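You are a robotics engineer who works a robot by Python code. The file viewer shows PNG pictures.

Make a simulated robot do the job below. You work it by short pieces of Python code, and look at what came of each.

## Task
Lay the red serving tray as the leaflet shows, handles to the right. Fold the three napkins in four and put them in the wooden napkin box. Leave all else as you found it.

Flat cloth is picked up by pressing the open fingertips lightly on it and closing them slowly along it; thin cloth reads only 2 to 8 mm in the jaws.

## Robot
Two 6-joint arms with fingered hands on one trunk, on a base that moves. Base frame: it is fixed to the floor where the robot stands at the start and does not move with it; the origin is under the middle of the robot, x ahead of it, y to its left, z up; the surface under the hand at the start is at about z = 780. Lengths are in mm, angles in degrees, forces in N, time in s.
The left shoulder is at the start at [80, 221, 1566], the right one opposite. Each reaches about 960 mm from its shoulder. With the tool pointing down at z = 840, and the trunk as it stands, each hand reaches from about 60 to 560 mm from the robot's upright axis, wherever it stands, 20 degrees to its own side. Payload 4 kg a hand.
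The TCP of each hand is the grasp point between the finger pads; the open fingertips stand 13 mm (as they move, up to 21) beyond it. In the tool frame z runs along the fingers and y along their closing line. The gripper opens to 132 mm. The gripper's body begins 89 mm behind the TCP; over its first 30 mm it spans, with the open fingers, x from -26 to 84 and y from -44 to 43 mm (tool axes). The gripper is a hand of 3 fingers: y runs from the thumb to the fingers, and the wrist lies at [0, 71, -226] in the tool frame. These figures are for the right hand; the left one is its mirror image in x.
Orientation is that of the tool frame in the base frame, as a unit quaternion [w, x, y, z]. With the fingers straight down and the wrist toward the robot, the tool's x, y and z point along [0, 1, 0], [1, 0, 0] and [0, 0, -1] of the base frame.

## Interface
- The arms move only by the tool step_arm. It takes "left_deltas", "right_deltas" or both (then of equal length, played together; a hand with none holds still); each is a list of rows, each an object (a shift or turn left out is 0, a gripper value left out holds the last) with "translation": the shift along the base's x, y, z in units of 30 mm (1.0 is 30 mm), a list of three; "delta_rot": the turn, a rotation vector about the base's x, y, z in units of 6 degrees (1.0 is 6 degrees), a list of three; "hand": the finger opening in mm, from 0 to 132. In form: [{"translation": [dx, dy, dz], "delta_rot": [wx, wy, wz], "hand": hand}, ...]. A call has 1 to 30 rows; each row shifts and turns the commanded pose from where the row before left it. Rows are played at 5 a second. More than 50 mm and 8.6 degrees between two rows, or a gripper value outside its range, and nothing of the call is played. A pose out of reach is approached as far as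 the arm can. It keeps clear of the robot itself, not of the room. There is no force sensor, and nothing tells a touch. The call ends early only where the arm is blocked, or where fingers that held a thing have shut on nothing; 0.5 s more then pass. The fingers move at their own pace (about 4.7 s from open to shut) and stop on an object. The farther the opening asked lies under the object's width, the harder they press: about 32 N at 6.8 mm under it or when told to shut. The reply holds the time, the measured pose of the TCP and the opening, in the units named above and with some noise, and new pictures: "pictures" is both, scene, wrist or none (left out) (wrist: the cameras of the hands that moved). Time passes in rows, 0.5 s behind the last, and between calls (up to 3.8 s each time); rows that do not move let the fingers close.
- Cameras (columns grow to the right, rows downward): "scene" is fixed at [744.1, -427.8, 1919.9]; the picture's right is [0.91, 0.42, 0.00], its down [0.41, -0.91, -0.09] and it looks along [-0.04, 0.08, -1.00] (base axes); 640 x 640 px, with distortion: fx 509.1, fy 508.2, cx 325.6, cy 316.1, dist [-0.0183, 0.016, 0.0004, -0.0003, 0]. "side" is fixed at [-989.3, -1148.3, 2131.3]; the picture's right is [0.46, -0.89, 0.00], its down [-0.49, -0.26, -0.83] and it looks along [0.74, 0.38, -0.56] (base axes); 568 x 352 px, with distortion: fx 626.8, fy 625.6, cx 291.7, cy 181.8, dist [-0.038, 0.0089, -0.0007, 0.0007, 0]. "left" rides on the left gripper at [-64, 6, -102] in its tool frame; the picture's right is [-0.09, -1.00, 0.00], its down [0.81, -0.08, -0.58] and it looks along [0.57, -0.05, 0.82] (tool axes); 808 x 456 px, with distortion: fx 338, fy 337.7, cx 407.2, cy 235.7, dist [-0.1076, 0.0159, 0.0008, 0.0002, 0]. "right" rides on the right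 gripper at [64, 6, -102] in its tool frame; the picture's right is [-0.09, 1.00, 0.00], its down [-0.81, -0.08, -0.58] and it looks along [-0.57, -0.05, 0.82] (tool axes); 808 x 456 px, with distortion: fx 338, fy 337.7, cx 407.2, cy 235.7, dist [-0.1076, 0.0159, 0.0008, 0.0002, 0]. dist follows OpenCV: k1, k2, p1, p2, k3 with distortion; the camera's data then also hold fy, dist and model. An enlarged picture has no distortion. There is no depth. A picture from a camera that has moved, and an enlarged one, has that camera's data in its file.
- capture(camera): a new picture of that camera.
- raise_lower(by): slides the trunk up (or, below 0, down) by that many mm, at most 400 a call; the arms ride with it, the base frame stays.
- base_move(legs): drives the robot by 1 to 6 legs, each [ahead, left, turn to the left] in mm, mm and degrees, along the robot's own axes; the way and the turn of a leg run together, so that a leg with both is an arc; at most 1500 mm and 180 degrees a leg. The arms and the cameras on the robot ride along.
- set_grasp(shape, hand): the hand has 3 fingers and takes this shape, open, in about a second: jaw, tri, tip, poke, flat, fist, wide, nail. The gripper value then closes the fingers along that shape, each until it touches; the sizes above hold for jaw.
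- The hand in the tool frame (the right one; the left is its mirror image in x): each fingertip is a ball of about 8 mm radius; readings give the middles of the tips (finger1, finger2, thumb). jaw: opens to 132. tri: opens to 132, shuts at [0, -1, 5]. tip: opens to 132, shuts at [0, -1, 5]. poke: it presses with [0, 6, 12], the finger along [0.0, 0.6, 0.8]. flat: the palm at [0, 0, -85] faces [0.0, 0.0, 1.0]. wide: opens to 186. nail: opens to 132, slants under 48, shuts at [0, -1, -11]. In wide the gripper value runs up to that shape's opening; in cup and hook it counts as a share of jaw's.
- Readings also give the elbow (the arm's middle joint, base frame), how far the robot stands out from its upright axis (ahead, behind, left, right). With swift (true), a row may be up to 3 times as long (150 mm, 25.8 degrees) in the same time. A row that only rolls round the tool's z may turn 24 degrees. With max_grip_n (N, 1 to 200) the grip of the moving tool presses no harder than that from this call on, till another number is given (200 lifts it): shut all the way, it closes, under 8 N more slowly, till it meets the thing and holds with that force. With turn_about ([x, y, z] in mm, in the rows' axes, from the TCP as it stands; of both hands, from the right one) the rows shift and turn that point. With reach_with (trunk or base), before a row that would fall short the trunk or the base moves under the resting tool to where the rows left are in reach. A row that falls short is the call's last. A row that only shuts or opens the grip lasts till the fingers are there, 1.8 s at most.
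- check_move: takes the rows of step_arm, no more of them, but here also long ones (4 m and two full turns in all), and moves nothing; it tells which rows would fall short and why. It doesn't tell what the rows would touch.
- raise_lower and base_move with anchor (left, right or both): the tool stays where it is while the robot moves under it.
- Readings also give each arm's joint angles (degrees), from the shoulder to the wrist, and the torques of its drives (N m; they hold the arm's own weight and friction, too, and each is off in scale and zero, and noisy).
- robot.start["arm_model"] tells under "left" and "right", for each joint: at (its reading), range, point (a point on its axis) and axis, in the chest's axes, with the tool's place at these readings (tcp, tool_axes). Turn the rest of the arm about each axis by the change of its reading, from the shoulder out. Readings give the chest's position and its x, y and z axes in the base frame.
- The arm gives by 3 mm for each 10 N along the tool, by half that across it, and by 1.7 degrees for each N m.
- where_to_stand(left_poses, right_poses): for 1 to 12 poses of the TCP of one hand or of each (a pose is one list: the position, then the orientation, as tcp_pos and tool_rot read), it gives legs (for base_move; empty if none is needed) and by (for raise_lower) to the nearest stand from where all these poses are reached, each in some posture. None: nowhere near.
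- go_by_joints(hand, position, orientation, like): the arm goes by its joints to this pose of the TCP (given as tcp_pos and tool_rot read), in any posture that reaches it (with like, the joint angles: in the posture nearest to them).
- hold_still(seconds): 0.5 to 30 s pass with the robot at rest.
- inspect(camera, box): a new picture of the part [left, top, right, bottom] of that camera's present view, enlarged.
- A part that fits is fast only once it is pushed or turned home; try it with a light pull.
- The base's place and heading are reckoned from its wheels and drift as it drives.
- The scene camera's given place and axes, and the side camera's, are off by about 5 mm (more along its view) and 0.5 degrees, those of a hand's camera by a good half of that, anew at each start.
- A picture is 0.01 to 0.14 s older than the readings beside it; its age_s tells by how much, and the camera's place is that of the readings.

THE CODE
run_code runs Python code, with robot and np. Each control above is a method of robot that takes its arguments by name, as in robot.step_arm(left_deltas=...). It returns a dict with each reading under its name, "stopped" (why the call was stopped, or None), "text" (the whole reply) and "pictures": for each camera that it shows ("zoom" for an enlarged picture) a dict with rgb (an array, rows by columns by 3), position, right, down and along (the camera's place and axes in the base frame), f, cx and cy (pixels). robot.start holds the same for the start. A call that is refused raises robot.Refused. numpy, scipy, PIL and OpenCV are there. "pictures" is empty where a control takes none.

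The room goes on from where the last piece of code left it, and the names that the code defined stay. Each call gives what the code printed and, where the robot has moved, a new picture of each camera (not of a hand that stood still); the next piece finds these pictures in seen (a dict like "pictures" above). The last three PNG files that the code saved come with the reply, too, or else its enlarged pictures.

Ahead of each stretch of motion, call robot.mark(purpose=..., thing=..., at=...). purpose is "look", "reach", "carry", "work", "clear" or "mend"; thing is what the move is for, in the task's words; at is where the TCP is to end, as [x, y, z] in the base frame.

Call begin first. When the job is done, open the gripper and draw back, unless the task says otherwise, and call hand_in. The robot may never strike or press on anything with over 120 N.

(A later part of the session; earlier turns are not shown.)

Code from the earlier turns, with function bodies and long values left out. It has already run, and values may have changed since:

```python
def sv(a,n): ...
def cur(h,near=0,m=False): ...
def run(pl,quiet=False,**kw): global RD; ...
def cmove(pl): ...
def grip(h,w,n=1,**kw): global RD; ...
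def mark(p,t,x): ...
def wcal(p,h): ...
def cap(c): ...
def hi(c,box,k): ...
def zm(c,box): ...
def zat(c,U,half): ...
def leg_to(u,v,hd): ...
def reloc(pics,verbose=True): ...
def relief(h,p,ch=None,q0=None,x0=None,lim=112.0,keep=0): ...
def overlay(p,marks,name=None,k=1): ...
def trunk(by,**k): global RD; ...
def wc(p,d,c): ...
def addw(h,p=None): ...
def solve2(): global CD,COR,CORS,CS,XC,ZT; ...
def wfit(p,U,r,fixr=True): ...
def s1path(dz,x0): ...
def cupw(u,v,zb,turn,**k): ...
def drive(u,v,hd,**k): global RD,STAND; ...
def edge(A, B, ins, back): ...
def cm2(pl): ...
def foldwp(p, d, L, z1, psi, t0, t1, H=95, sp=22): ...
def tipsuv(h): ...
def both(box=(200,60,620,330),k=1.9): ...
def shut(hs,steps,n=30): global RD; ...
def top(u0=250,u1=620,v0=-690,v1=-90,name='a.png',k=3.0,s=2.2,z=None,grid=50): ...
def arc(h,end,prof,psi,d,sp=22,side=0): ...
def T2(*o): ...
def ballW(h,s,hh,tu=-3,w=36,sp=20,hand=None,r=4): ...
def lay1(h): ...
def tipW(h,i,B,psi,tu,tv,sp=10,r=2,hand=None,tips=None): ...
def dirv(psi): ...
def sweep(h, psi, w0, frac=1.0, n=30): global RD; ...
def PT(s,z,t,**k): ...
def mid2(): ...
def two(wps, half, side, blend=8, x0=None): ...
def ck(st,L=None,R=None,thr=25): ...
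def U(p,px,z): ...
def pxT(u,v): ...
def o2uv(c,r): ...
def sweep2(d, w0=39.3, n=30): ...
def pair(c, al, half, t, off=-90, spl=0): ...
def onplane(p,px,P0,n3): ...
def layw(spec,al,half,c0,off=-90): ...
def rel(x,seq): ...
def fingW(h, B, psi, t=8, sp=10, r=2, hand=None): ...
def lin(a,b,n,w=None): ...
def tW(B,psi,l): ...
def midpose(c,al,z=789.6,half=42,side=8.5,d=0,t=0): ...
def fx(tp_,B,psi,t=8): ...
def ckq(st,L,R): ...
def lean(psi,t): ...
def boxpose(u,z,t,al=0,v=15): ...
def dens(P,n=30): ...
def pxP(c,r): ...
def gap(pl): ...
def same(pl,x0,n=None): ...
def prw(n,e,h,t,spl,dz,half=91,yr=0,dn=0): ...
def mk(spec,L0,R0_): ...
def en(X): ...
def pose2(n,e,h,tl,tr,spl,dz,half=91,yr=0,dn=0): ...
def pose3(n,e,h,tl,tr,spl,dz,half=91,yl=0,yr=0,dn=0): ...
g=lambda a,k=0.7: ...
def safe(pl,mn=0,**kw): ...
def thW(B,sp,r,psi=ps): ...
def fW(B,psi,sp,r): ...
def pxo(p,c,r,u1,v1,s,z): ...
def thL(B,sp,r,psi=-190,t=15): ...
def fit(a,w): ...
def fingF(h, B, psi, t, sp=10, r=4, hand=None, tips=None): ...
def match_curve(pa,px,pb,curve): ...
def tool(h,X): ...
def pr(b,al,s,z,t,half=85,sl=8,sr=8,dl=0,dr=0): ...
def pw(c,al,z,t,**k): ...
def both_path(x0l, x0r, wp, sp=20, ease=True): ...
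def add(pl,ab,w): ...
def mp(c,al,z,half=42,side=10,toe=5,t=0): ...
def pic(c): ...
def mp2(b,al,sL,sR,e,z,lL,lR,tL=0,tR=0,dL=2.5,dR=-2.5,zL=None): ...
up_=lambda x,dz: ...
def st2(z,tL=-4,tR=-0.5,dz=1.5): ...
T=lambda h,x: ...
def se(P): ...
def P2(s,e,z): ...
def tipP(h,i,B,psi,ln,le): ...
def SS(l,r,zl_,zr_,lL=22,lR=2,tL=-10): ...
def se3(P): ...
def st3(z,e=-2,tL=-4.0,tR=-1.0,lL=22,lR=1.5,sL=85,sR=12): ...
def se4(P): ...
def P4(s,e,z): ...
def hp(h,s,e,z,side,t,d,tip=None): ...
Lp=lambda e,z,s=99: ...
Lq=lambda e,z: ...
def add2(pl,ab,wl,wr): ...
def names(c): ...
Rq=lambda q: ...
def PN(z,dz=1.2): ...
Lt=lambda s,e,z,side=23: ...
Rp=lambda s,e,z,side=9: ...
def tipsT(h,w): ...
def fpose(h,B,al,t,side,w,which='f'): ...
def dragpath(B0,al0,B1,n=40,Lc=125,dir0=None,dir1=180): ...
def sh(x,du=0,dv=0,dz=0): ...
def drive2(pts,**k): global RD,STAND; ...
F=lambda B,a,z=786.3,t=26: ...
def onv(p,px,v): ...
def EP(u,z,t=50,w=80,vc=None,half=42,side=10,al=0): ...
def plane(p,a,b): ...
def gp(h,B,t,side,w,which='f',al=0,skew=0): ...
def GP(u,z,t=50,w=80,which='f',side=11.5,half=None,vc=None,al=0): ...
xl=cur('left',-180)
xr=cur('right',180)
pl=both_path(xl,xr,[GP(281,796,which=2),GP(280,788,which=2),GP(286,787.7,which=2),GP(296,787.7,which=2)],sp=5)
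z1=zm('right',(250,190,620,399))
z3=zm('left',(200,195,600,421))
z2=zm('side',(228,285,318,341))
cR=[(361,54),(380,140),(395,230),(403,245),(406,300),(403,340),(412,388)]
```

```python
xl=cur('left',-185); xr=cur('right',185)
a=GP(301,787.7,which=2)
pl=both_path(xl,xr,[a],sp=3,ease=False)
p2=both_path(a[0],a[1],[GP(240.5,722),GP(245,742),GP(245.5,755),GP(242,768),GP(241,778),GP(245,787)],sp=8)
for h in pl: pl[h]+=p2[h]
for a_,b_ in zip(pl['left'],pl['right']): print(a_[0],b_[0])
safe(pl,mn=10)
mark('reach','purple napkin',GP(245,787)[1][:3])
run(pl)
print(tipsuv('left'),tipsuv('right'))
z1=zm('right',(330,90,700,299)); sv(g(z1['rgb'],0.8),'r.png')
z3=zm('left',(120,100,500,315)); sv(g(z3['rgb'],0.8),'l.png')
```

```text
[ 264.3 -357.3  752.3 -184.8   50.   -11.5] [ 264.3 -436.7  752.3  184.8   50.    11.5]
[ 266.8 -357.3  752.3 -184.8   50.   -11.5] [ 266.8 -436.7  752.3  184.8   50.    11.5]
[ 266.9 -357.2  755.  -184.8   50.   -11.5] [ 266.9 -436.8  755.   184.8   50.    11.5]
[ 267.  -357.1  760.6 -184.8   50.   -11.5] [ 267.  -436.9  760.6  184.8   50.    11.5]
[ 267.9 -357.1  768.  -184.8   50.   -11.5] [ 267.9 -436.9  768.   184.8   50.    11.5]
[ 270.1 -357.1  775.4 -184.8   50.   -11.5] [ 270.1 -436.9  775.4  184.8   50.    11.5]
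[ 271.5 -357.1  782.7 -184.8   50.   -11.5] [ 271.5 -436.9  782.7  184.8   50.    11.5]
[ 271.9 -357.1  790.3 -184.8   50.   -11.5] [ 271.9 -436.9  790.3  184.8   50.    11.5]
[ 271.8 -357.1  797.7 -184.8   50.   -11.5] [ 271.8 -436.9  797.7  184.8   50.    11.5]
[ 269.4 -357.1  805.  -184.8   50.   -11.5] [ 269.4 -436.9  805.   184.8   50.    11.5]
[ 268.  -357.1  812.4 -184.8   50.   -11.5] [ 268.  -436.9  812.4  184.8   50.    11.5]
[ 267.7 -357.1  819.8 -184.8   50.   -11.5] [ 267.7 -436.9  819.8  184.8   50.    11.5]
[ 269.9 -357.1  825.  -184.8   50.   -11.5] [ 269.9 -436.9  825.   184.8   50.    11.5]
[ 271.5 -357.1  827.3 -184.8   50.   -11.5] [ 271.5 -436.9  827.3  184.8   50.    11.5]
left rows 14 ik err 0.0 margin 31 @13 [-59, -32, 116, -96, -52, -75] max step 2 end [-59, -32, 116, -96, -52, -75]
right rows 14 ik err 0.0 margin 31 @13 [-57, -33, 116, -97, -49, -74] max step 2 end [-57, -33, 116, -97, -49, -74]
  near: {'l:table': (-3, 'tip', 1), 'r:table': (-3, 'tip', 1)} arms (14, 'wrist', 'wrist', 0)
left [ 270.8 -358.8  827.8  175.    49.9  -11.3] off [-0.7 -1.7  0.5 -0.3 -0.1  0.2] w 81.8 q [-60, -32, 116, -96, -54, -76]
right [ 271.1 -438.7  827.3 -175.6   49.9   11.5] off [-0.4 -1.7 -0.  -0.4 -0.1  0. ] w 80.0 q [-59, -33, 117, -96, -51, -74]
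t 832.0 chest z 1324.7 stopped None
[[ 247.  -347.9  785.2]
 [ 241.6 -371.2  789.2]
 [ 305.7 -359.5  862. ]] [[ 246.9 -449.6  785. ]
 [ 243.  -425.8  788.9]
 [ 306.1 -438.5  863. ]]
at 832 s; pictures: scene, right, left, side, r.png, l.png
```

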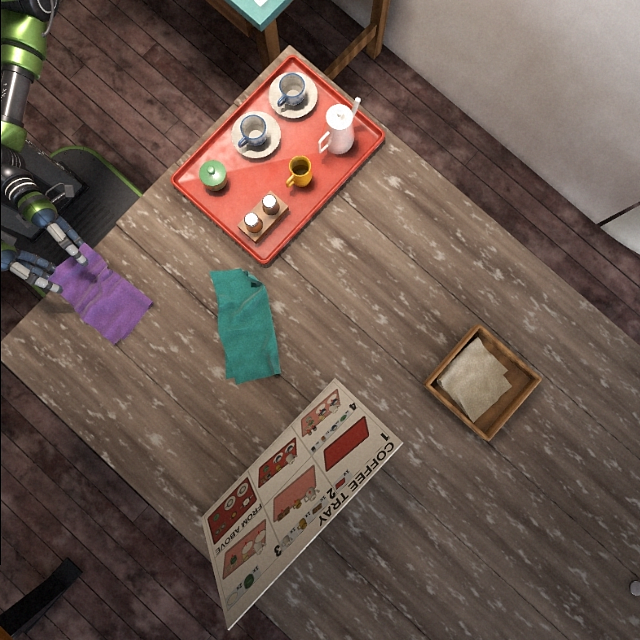

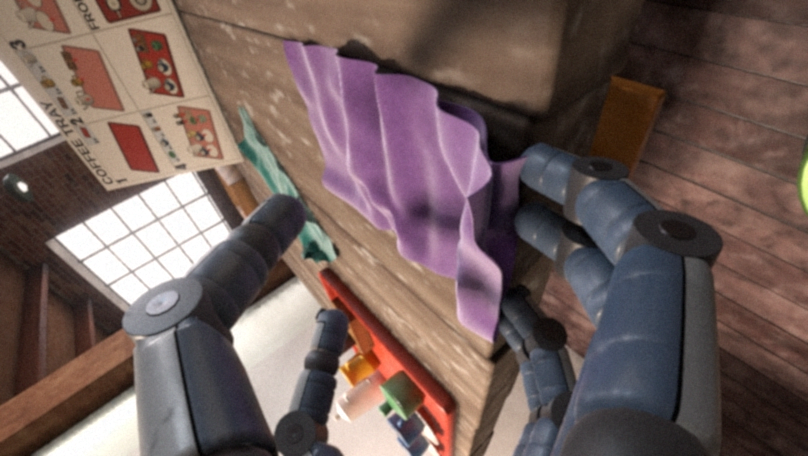

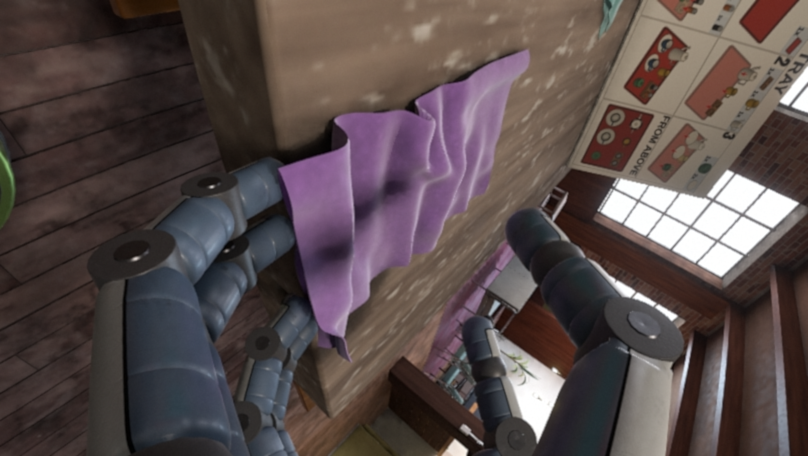

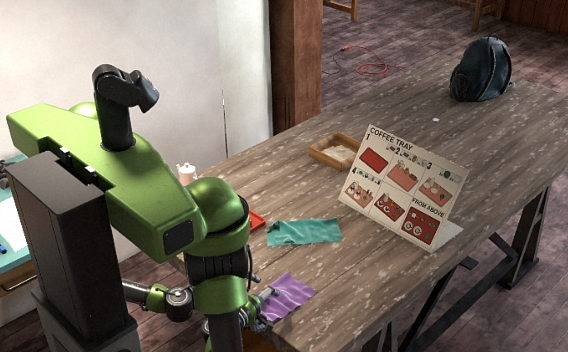

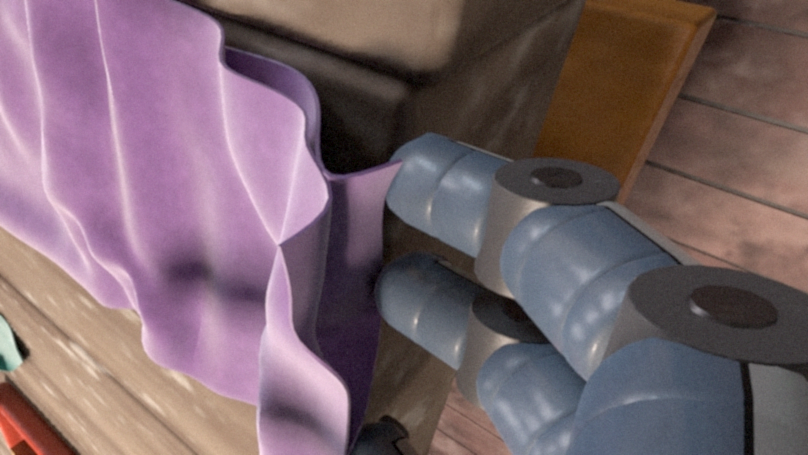

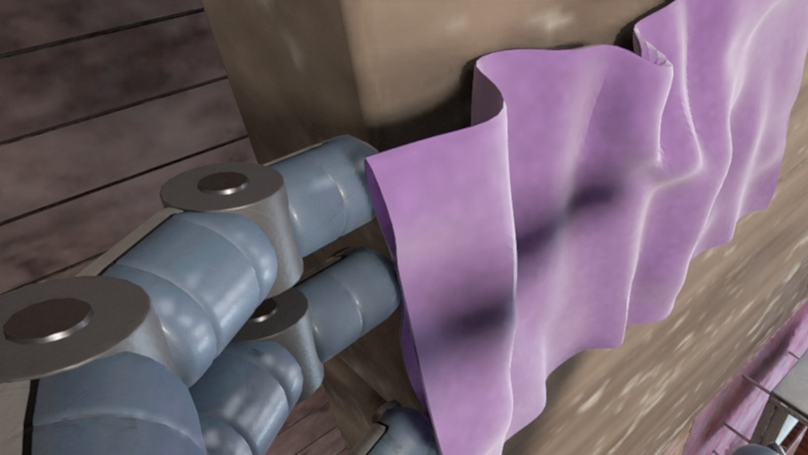

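```python
print('L profile');
for px in [(367,158),(420,140),(480,123),(503,108),(490,82),(476,62),(500,50),(560,48)]:
    Q=onv(z3,px,-337); print(px,Q,tool('left',Q))
print('Fn',T2((z3,(367,158)),(robot.capture(camera='right')['pictures']['right'],(494,341))))
print('R bottom')
for px in [(403,160),(360,172),(330,176),(320,150),(315,95),(270,58),(225,48)]:
    Q=onv(z1,px,-455); print(px,Q,tool('right',Q))
qL=robot.capture(camera='left')['pictures']['left']
print('A',T2((z1,(277,245)),(qL,(350,361))))
z4=zm('left',(270,270,410,349+20)); z5=zm('right',(420,200,580,360))
z2=zm('side',(228,275,318,331))
```

```text
L profile
(367, 158) [ 243. -337.  800.] [-20.5  39.3  -7.5]
(420, 140) [ 252.1 -337.   801.2] [-21.7  32.5  -1.3]
(480, 123) [ 262.7 -337.   803.6] [-22.9  23.9   5.3]
(503, 108) [ 269.  -337.   802.5] [-23.8  20.8  10.7]
(490, 82) [ 273.7 -337.   793.9] [-25.4  24.5  19.7]
(476, 62) [ 277.  -337.   786.2] [-26.6  28.4  27.1]
(500, 50) [ 284.1 -337.   785.2] [-27.7  24.6  33.1]
(560, 48) [ 294.2 -337.   792.3] [-28.4  12.7  36.4]
Fn (array([ 246.9, -340.1,  796.9]), [2.0, 2.0])
R bottom
(403, 160) [ 245.4 -455.   791.7] [16.9 43.7 -0. ]
(360, 172) [ 248.5 -455.   799.1] [16.4 36.  -2.4]
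(330, 176) [ 251.5 -455.   803.1] [16.3 31.  -2.7]
(320, 150) [ 257.9 -455.   798.1] [17.8 30.8  5.4]
(315, 95) [ 271.5 -455.   783.5] [21.3 33.4 24.9]
(270, 58) [ 289.7 -455.   776.8] [24.4 27.  42.9]
(225, 48) [ 301.2 -455.   779.1] [25.7 17.9 50.2]
A (array([ 252. , -448.8,  817.9]), [1.8, 1.8])
at 832 s; pictures: 1656_zoom.png, 1657_zoom.png, 1658_zoom.png
```

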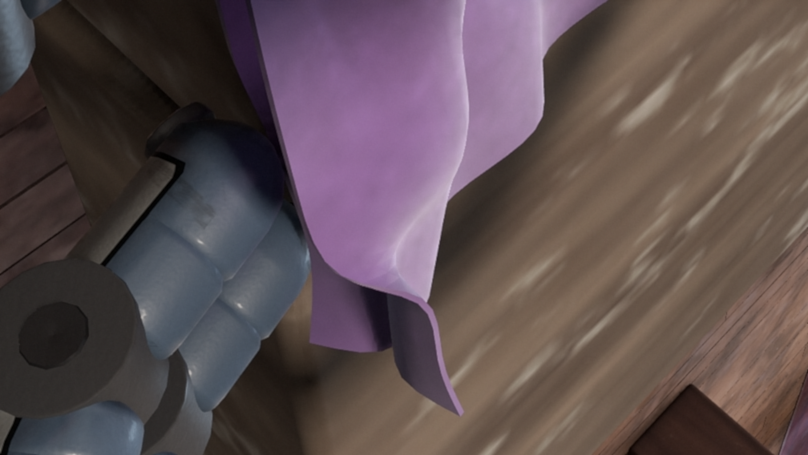

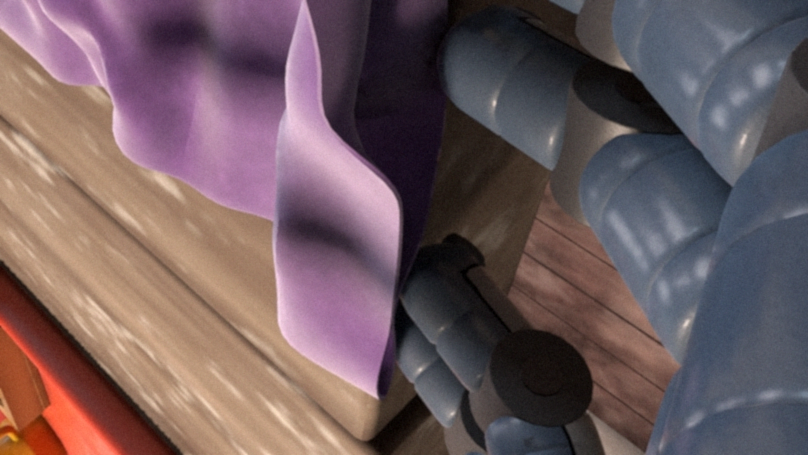

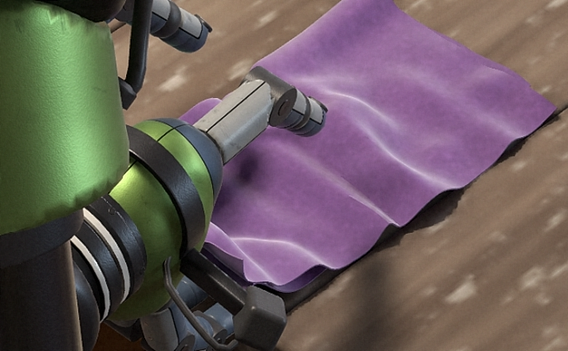

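```python
xl=cur('left',-185); xr=cur('right',185)
pl=both_path(xl,xr,[GP(249,795),GP(261,800)],sp=5)
safe(pl,mn=10)
mark('reach','purple napkin',GP(261,800)[1][:3])
run(pl)
z1=zm('right',(330,90,700,299)); sv(g(z1['rgb'],0.8),'r.png')
z3=zm('left',(120,100,500,315)); sv(g(z3['rgb'],0.8),'l.png')
```

```text
left rows 7 ik err 0.0 margin 29 @5 [-55, -31, 118, -94, -48, -78] max step 1 end [-55, -31, 118, -94, -48, -78]
right rows 7 ik err 0.0 margin 29 @4 [-54, -32, 118, -95, -46, -77] max step 2 end [-53, -32, 118, -95, -45, -77]
  near: {'l:table': (4, 'tip', 0), 'r:table': (4, 'tip', 0)} arms (15, 'wrist', 'wrist', 6)
left [ 286.3 -358.5  841.   175.    50.   -11.4] off [-1.2 -1.4  0.7 -0.3  0.   0.1] w 81.8 q [-56, -32, 118, -94, -49, -79]
right [ 286.7 -438.2  840.  -175.6   49.9   11.5] off [-0.9 -1.3 -0.3 -0.4 -0.1  0. ] w 80.0 q [-54, -32, 118, -95, -46, -77]
t 833.7 chest z 1324.7 stopped None
at 834 s; pictures: scene, right, left, side, r.png, l.png
```

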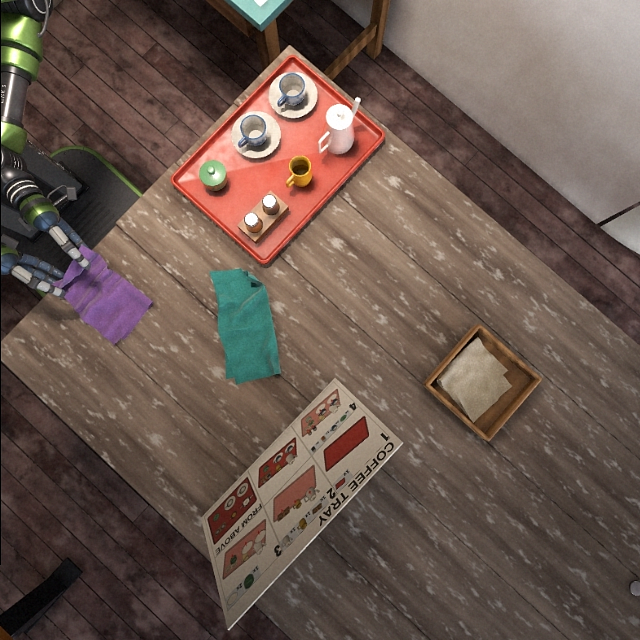

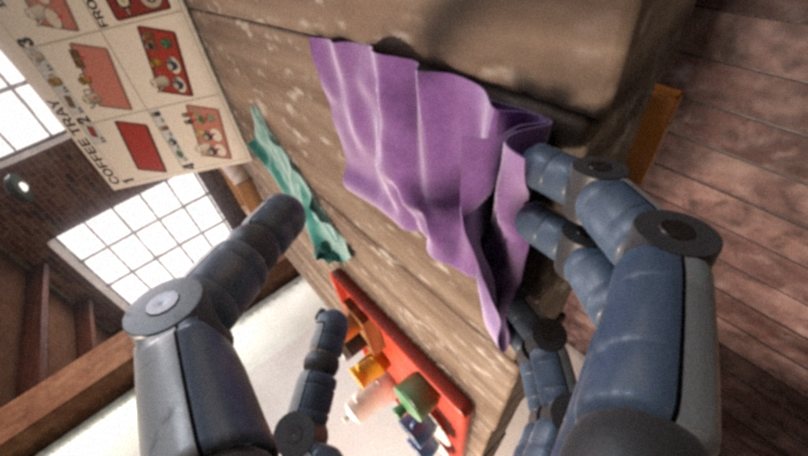

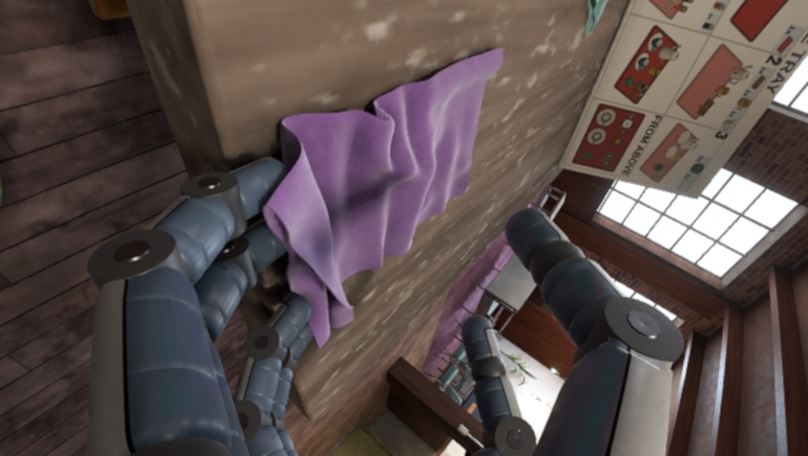

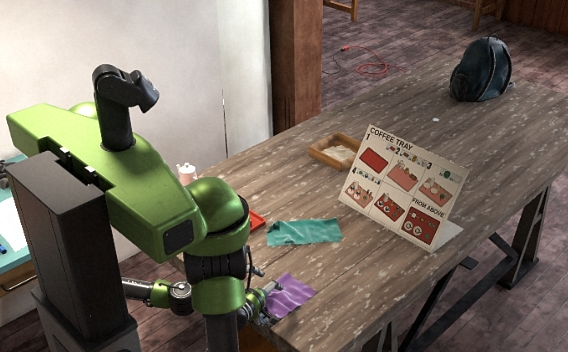

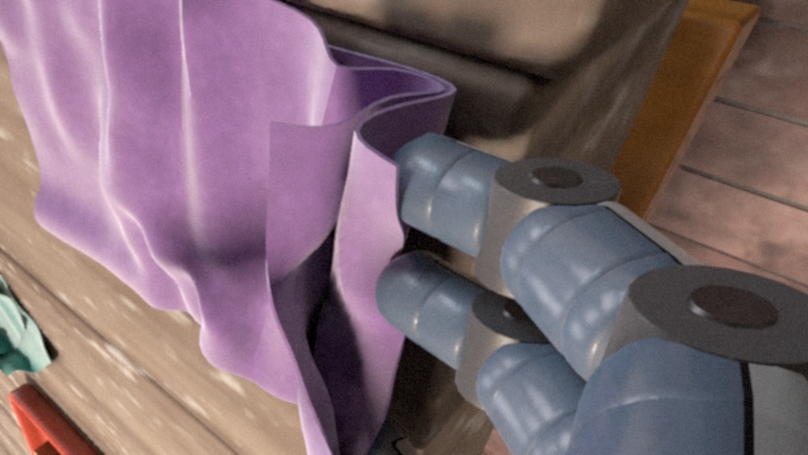

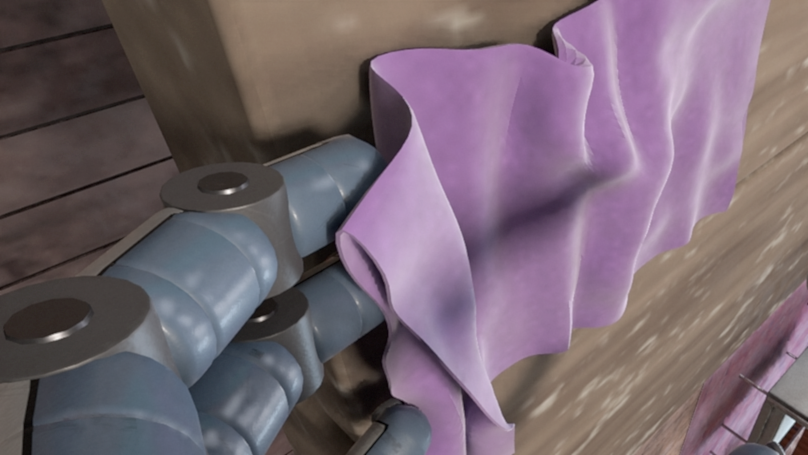

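```python
A_,e_=T2((z1,(271,123)),(z3,(513,427))); print('A',A_,e_,tool('right',A_))
z2=zm('side',(238,280,298,317))
pT=zat('scene',(275,-400,810),80)
for px in [(271,123),(320,126),(360,112),(400,97),(452,90),(355,135),(398,165)]:
    Q=onv(z1,px,-454); print(px,Q,tool('right',Q))
cL=[(343,232),(380,270),(395,315),(440,360),(505,428)]
for px in [(268,200),(268,270),(285,330),(305,400)]:
    r=match_curve(z1,px,z3,cL); print(px,r,tool('right',r[1]))
qR=robot.capture(camera='right')['pictures']['right']
Q,e_=T2((z3,(340,232)),(qR,(503,349))); print('Fn',Q,e_,tool('left',Q))
```

```text
A [ 289.5 -452.6  807.6] [0.8, 0.8] [18.3 23.1 19.9]
(271, 123) [ 287.3 -454.   808.8] [19.3 23.6 17.2]
(320, 126) [ 279.6 -454.   803.9] [18.9 32.3 14.5]
(360, 112) [ 277.1 -454.   795.3] [19.5 40.4 18. ]
(400, 97) [ 274.9 -454.   786.2] [20.3 48.9 21.9]
(452, 90) [ 269.1 -454.   778. ] [20.5 58.9 22.7]
(355, 135) [ 272.7 -454.   802.4] [18.1 37.8 10.2]
(398, 165) [ 261.4 -454.   805.6] [16.3 42.5 -0.4]
(268, 200) (0.6, array([ 283.3, -440.4,  813. ]), array([505., 428.])) [ 4.9 22.9 14. ]
(268, 270) (0.0, array([ 278.2, -428.8,  818.6]), array([505., 428.])) [-7.9 22.   8.6]
(285, 330) (0.2, array([ 273. , -415.1,  818.8]), array([489., 411.])) [-22.   25.2   6.9]
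(305, 400) (0.2, array([ 266.4, -396.5,  818.3]), array([460., 380.])) [-41.2  29.9   5.5]
Fn [ 253.8 -348.1  813.8] [2.5, 2.5] [-8.7 41.7 -9.6]
at 834 s; pictures: 1663_zoom.png, 1664_zoom.png
```

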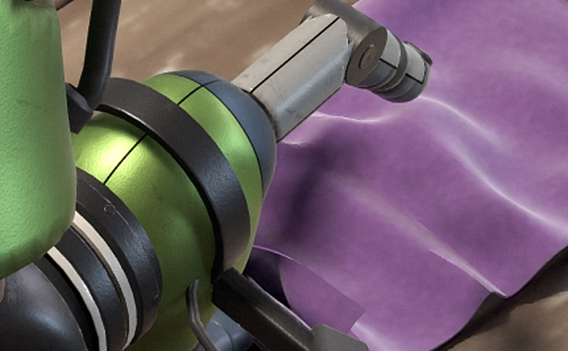

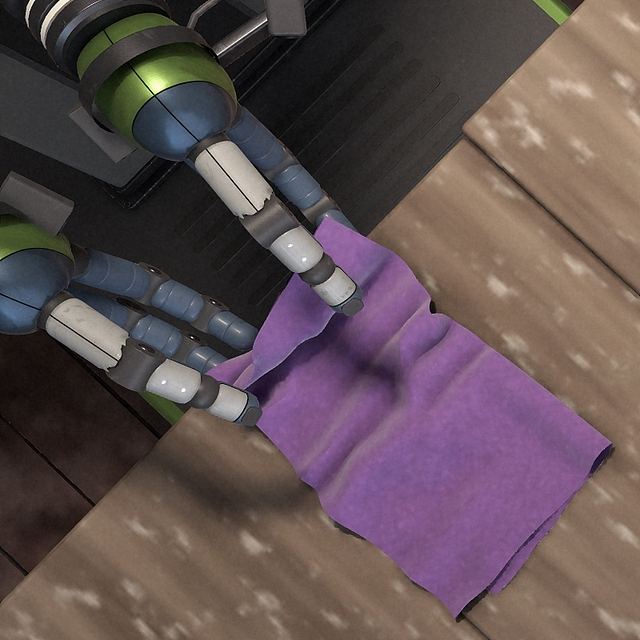

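```python
pl={'left':[],'right':[]}
for k in range(1,11):
    f=k/10; w=80-50*f
    add(pl,GP(261-11*f,800-2*f,t=50-4*f,w=w),w)
safe(pl,mn=10)
mark('reach','purple napkin',pl['right'][-1][0][:3])
run(pl)
print(tipsuv('left'),tipsuv('right'))
z1=zm('right',(280,90,650,299)); sv(g(z1['rgb'],0.8),'r.png')
z3=zm('left',(170,100,550,315)); sv(g(z3['rgb'],0.8),'l.png')
```

```text
left rows 10 ik err 0.0 margin 29 @0 [-55, -31, 118, -94, -48, -78] max step 1 end [-60, -33, 117, -90, -53, -79]
right rows 10 ik err 0.0 margin 29 @0 [-53, -32, 118, -95, -45, -77] max step 1 end [-58, -33, 118, -91, -49, -78]
  near: {'l:table': (7, 'tip', 6), 'r:table': (7, 'tip', 6)} arms (15, 'wrist', 'wrist', 0)
left [ 261.1 -358.4  818.6  175.6   46.1  -11.3] off [-1.  -1.3  0.4 -0.   0.1  0.2] w 29.4 q [-61, -33, 118, -90, -54, -78]
right [ 261.8 -438.7  817.9 -175.6   46.1   11.7] off [-0.3 -1.8 -0.3 -0.   0.1  0.2] w 29.4 q [-59, -34, 118, -91, -50, -77]
t 836.3 chest z 1324.7 stopped None
[[ 250.8 -347.4  798.2]
 [ 247.9 -370.9  800.8]
 [ 280.  -358.9  832.4]] [[ 250.5 -449.9  795.8]
 [ 248.1 -426.3  799.1]
 [ 280.4 -438.6  832. ]]
at 836 s; pictures: scene, right, left, side, r.png, l.png
```

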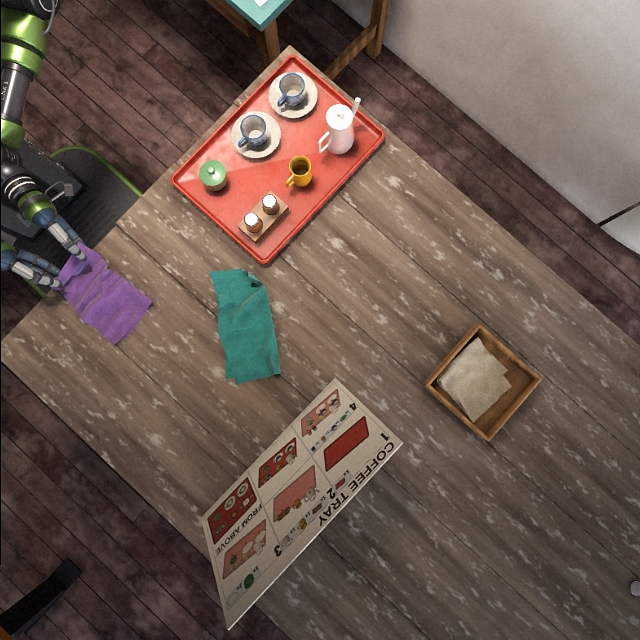

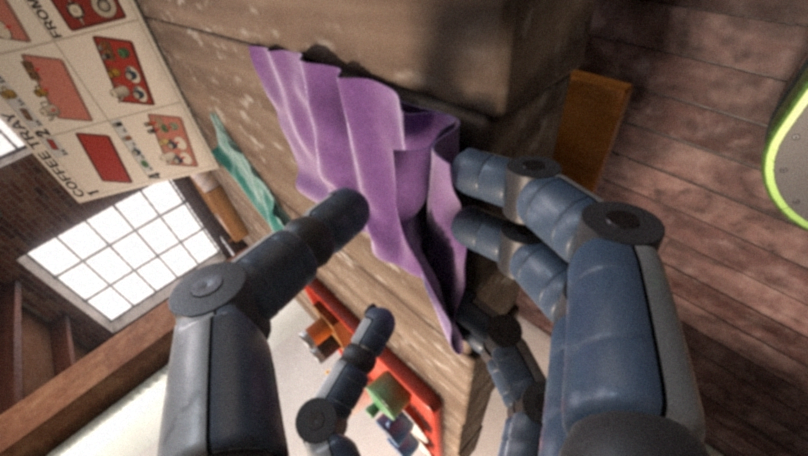

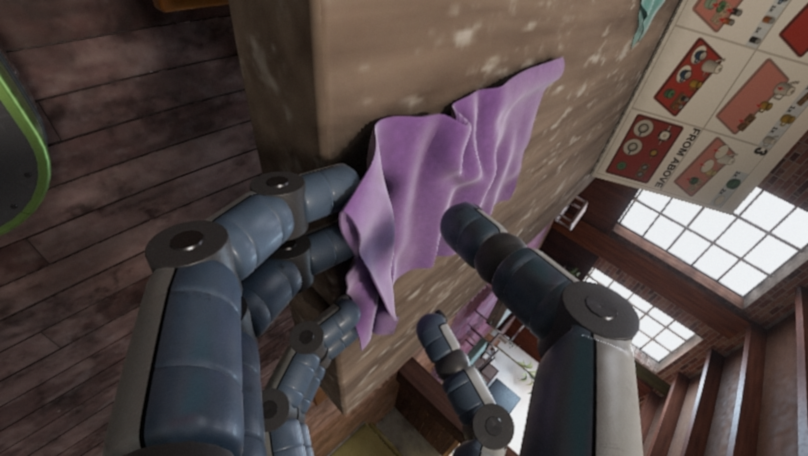

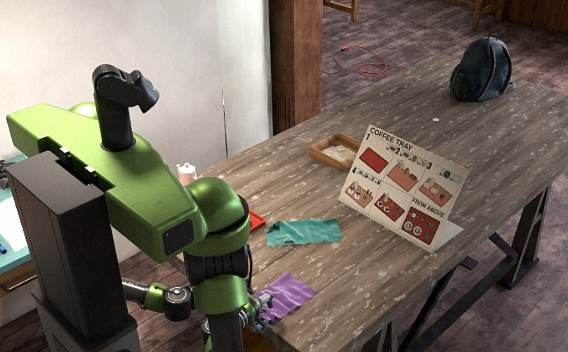

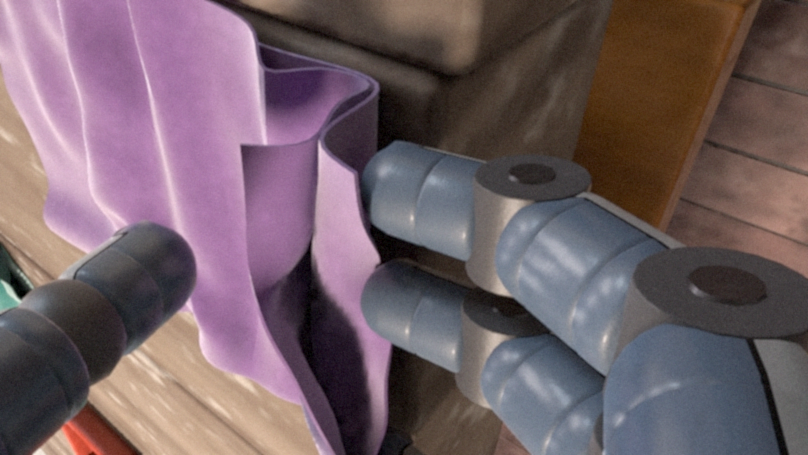

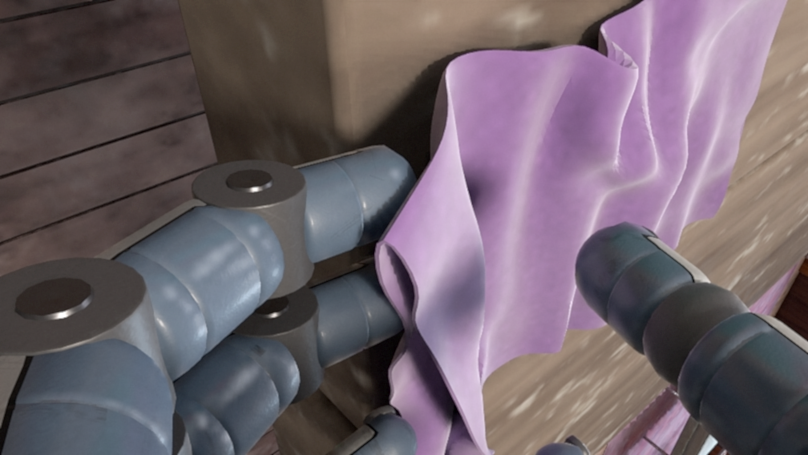

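```python
pl={'left':[],'right':[]}
for k,w in enumerate([24,18,12,6,0,0]):
    add2(pl,(GP(250+k*0.3,798+k*0.3,t=46,w=w)[0],GP(250,798,t=46,w=30)[1]),w,None)
for du in (3,7,11,13):
    add2(pl,(GP(251.5-du,799.5-du*0.3,t=46,w=0)[0],GP(250-du,798-du*0.4,t=46,w=30)[1]),0,None)
safe(pl,mn=10)
mark('reach','purple napkin',pl['left'][-1][0][:3])
run(pl,max_grip_n=30)
print(tipsuv('left'),tipsuv('right'))
z1=zm('right',(280,90,650,299)); sv(g(z1['rgb'],0.8),'r.png')
z3=zm('left',(220,100,600,315)); sv(g(z3['rgb'],0.8),'l.png')
```

```text
left rows 10 ik err 0.0 margin 30 @0 [-60, -33, 117, -90, -53, -78] max step 1 end [-67, -34, 116, -91, -59, -75]
right rows 10 ik err 0.0 margin 29 @0 [-58, -33, 118, -91, -49, -78] max step 1 end [-62, -34, 117, -91, -53, -76]
  near: {'l:table': (8, 'tip', 0), 'r:table': (8, 'tip', 0)} arms (17, 'wrist', 'wrist', 3)
left [ 239.7 -358.8  805.8  175.6   46.3  -11.3] off [-0.6 -1.8  0.9  0.1  0.3  0.2] w 0.0 q [-68, -34, 116, -91, -61, -75]
right [ 248.7 -438.   812.5 -175.6   46.3   11.7] off [-0.4 -1.  -0.5 -0.   0.3  0.2] w 29.4 q [-63, -34, 117, -92, -55, -76]
t 838.9 chest z 1324.7 stopped None
[[ 242.8 -348.1  796.8]
 [ 240.7 -371.2  801.1]
 [ 248.5 -359.4  807.3]] [[ 237.5 -449.1  790.4]
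 [ 235.  -425.5  793.7]
 [ 267.7 -438.   828.1]]
at 839 s; pictures: scene, right, left, side, r.png, l.png
```

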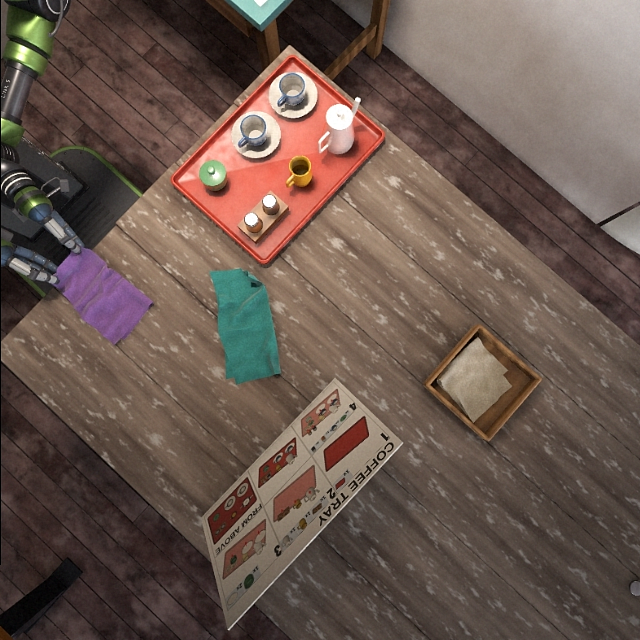

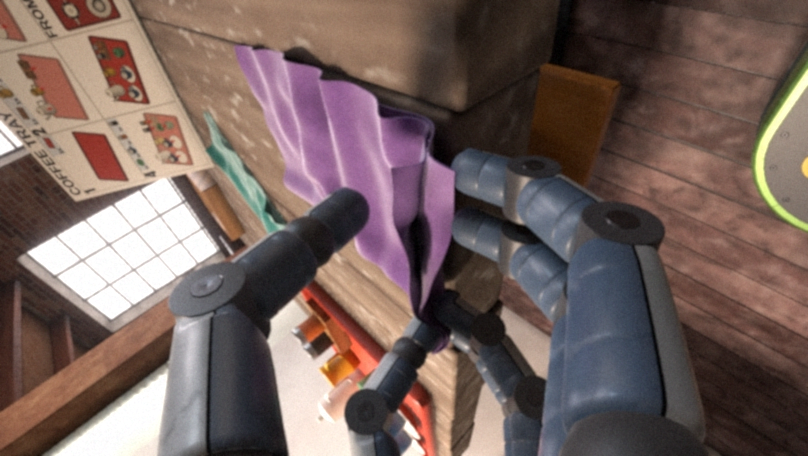

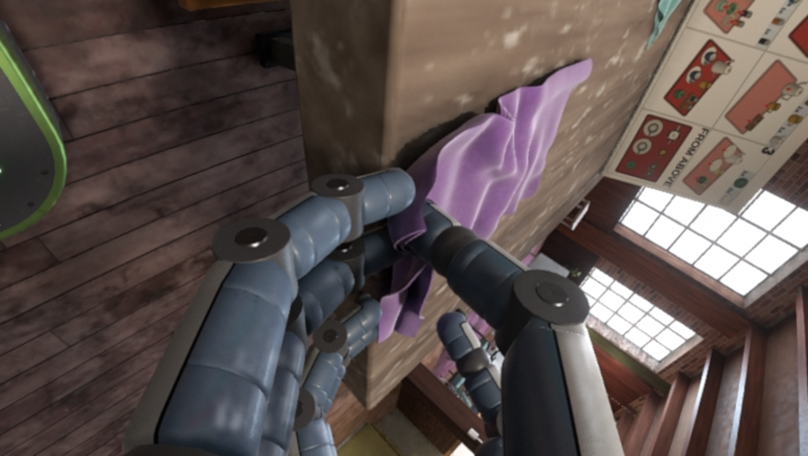

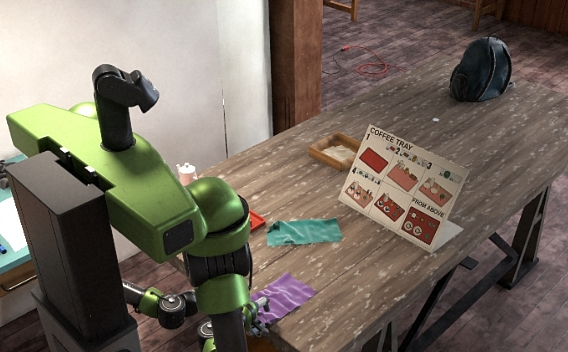

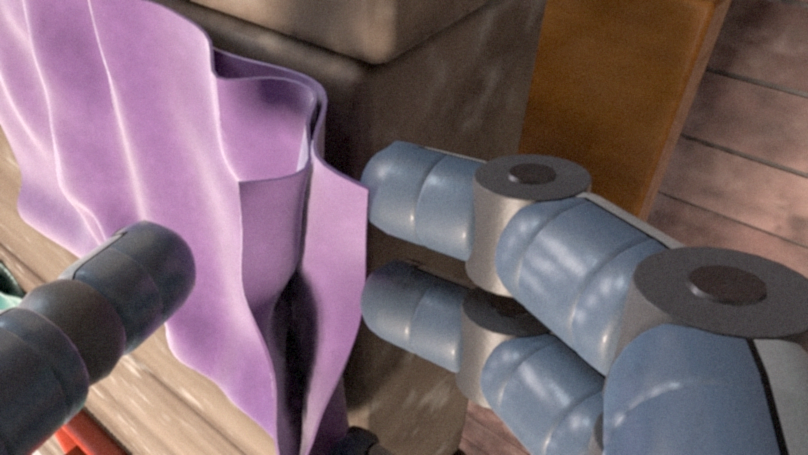

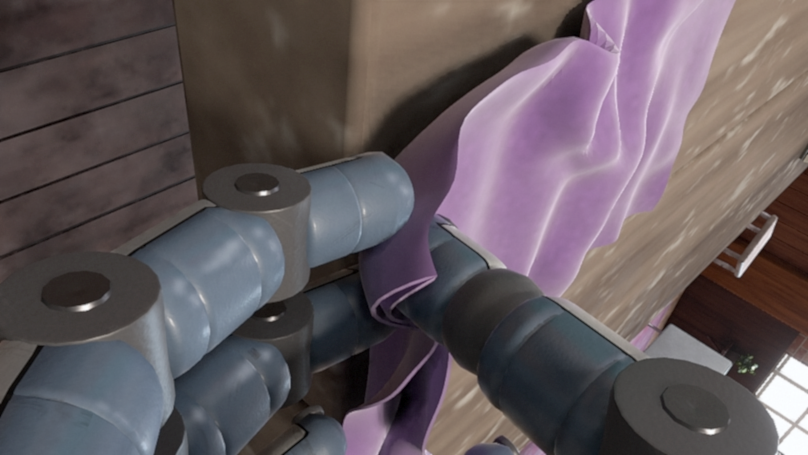

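```python
qL=zm('left',(350,280,460,342+10))
for nm,a,b in [('Dc',(367,188),(379,341)),('A',(239,182),(414,337))]:
    Q,e_=T2((z1,a),(robot.capture(camera='left')['pictures']['left'],b)); print(nm,Q,e_,tool('right',Q))
for px in [(367,188),(340,168),(314,152),(320,125),(326,100),(300,75),(260,60),(239,182),(275,179),(307,168),(310,130)]:
    Q=onv(z1,px,-452); print(px,Q,tool('right',Q))
```

```text
Dc [ 239.7 -451.   798.8] [2.7, 2.7] [13.4 16.1  0.4]
A [ 257.2 -451.3  810.9] [1.6, 1.6] [14.4 -4.7  4.8]
(367, 188) [ 237. -452.  798.] [14.1 18.6 -1.1]
(340, 168) [ 244.5 -452.   796.4] [15.3 14.6  5.3]
(314, 152) [ 251.5 -452.   795.4] [16.3 10.5 11. ]
(320, 125) [ 257.1 -452.   788. ] [18.  12.1 20. ]
(326, 100) [ 262.6 -452.   780.3] [19.7 13.9 29.1]
(300, 75) [ 274.2 -452.   775.8] [21.8  9.3 40.5]
(260, 60) [ 286.5 -452.   775.8] [23.4  0.8 49.3]
(239, 182) [ 255.5 -452.   810.2] [15.  -3.   3.8]
(275, 179) [ 251.1 -452.   805.7] [15.   3.3  3.7]
(307, 168) [ 249.  -452.   799.9] [15.4  8.9  6.2]
(310, 130) [ 257.4 -452.   790.4] [17.7 10.1 18.6]
at 839 s; pictures: 1674_zoom.png
```

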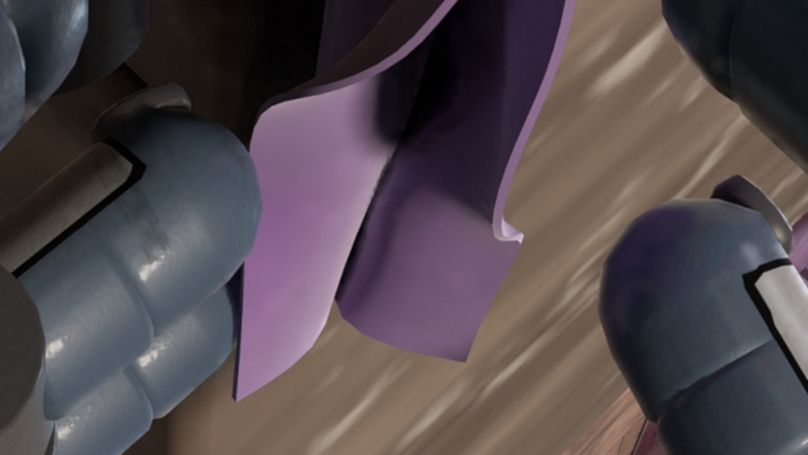

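```python
xl=cur('left',-185); xr=cur('right',185)
pl=both_path(xl,xr,[(sh(xl,-1,0,4),GP(239,786,t=46,w=30)[1]),(sh(xl,-2,0,9),GP(245.5,783.5,t=46,w=30)[1])],sp=4)
safe(pl,mn=10)
mark('reach','purple napkin',pl['right'][-1][0][:3])
run(pl)
z1=zm('right',(280,110,600,291)); sv(g(z1['rgb'],0.8),'r.png')
z3=zm('left',(330,270,500,366)); sv(g(z3['rgb'],0.8),'l.png')
```

```text
left rows 6 ik err 0.0 margin 30 @5 [-67, -34, 117, -90, -60, -77] max step 2 end [-67, -34, 117, -90, -60, -77]
right rows 6 ik err 0.0 margin 30 @0 [-62, -34, 117, -92, -53, -76] max step 1 end [-59, -33, 115, -93, -51, -75]
  near: {'l:table': (14, 'tip', 0), 'r:table': (2, 'tip', 5)} arms (17, 'wrist', 'wrist', 1)
left [ 237.4 -358.8  814.4  175.6   46.1  -11.3] off [-0.9 -1.7  0.5 -0.   0.1  0.2] w 0.0 q [-69, -34, 118, -90, -62, -77]
right [ 257.4 -438.9  803.2 -175.5   46.1   11.8] off [-0.2 -1.9 -0.5  0.1  0.1  0.3] w 29.4 q [-60, -34, 115, -93, -52, -74]
t 840.5 chest z 1324.7 stopped None
at 841 s; pictures: scene, right, left, side, r.png, l.png
```

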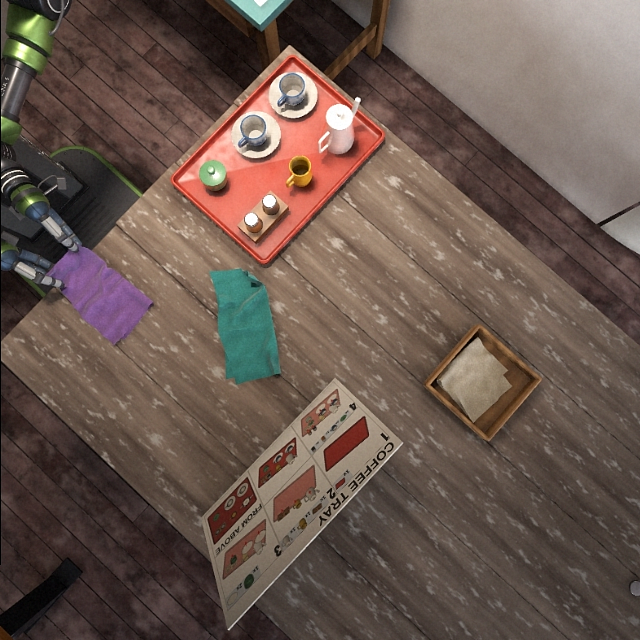

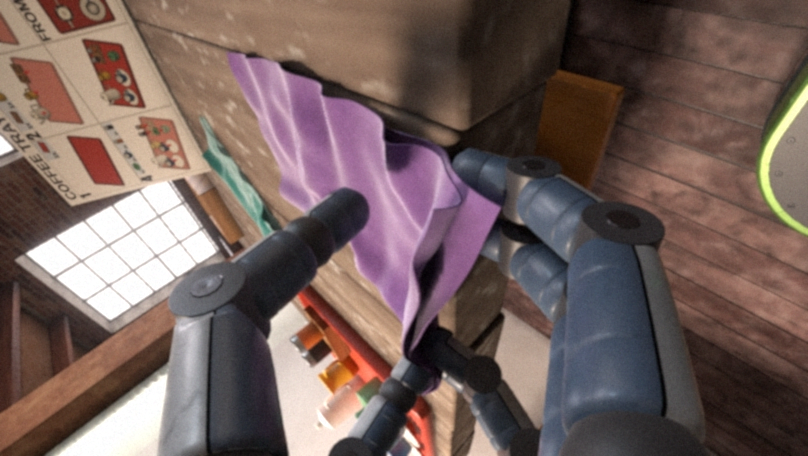

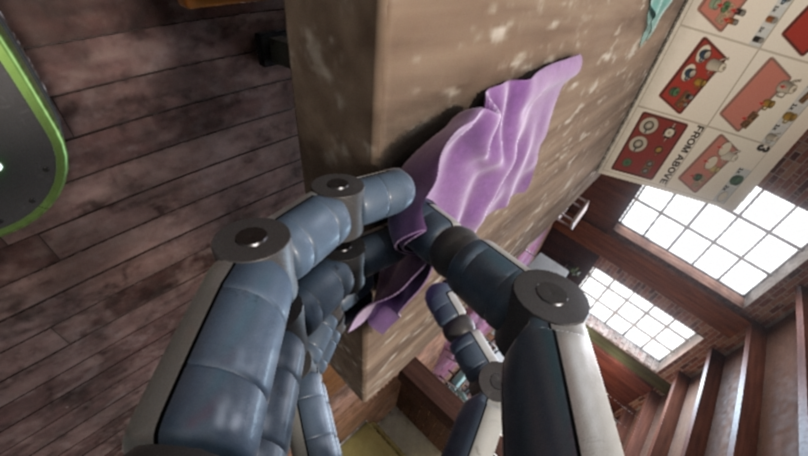

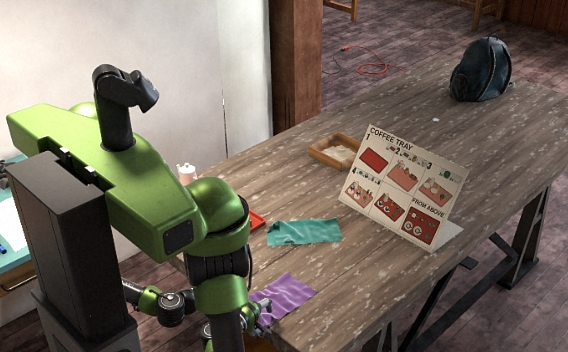

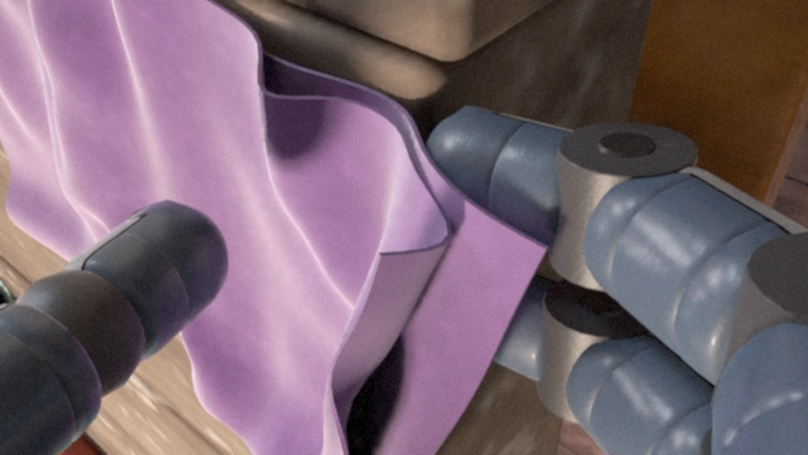

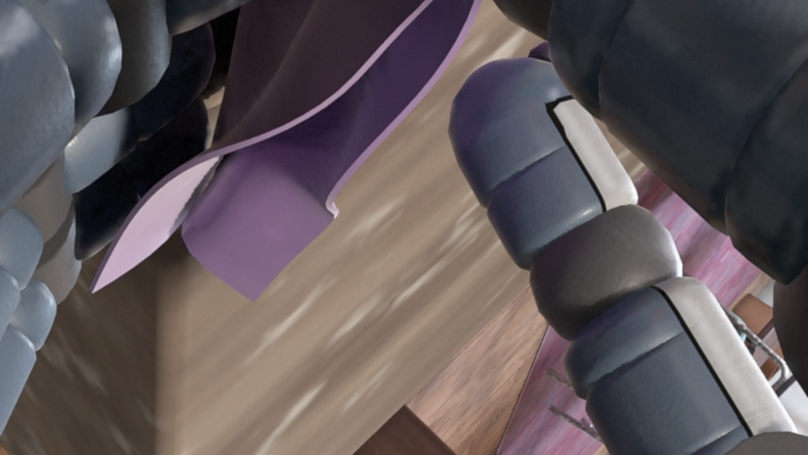

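```python
xl=cur('left',-185)
pl={'left':[],'right':[]}
for k,w in enumerate([24,18,12,6,0,0]):
    f=min(1,(k+1)/5)
    add2(pl,(xl,GP(245.5+1*f,783.5+6*f,t=46,w=w)[1]),0,w)
safe(pl,mn=10)
run(pl,max_grip_n=30)
print(tipsuv('left'),tipsuv('right'))
z1=zm('right',(280,110,600,291)); sv(g(z1['rgb'],0.8),'r.png')
z3=zm('left',(330,270,500,366)); sv(g(z3['rgb'],0.8),'l.png')
```

```text
left rows 6 ik err 0.0 margin 30 @0 [-67, -34, 117, -90, -60, -77] max step 2 end [-67, -34, 117, -90, -60, -77]
right rows 6 ik err 0.0 margin 32 @0 [-60, -33, 115, -93, -51, -75] max step 1 end [-62, -34, 114, -93, -54, -74]
  near: {'l:table': (21, 'tip', 0), 'r:table': (3, 'tip', 0)} arms (18, 'wrist', 'wrist', 5)
left [ 237.7 -358.8  814.8  175.6   46.1  -11.3] off [-0.6 -1.7  0.9 -0.   0.1  0.2] w 0.0 q [-69, -34, 118, -90, -62, -77]
right [ 247.8 -438.7  798.7 -175.6   46.1   11.7] off [-0.5 -1.7 -0.1 -0.   0.1  0.2] w 0.0 q [-64, -34, 115, -93, -55, -73]
t 842.4 chest z 1324.7 stopped None
[[ 240.8 -348.   805.8]
 [ 238.7 -371.2  810.1]
 [ 246.5 -359.4  816.3]] [[ 250.1 -449.4  789. ]
 [ 246.4 -426.   790.8]
 [ 256.9 -437.7  799.7]]
at 843 s; pictures: scene, right, side, r.png, l.png
```

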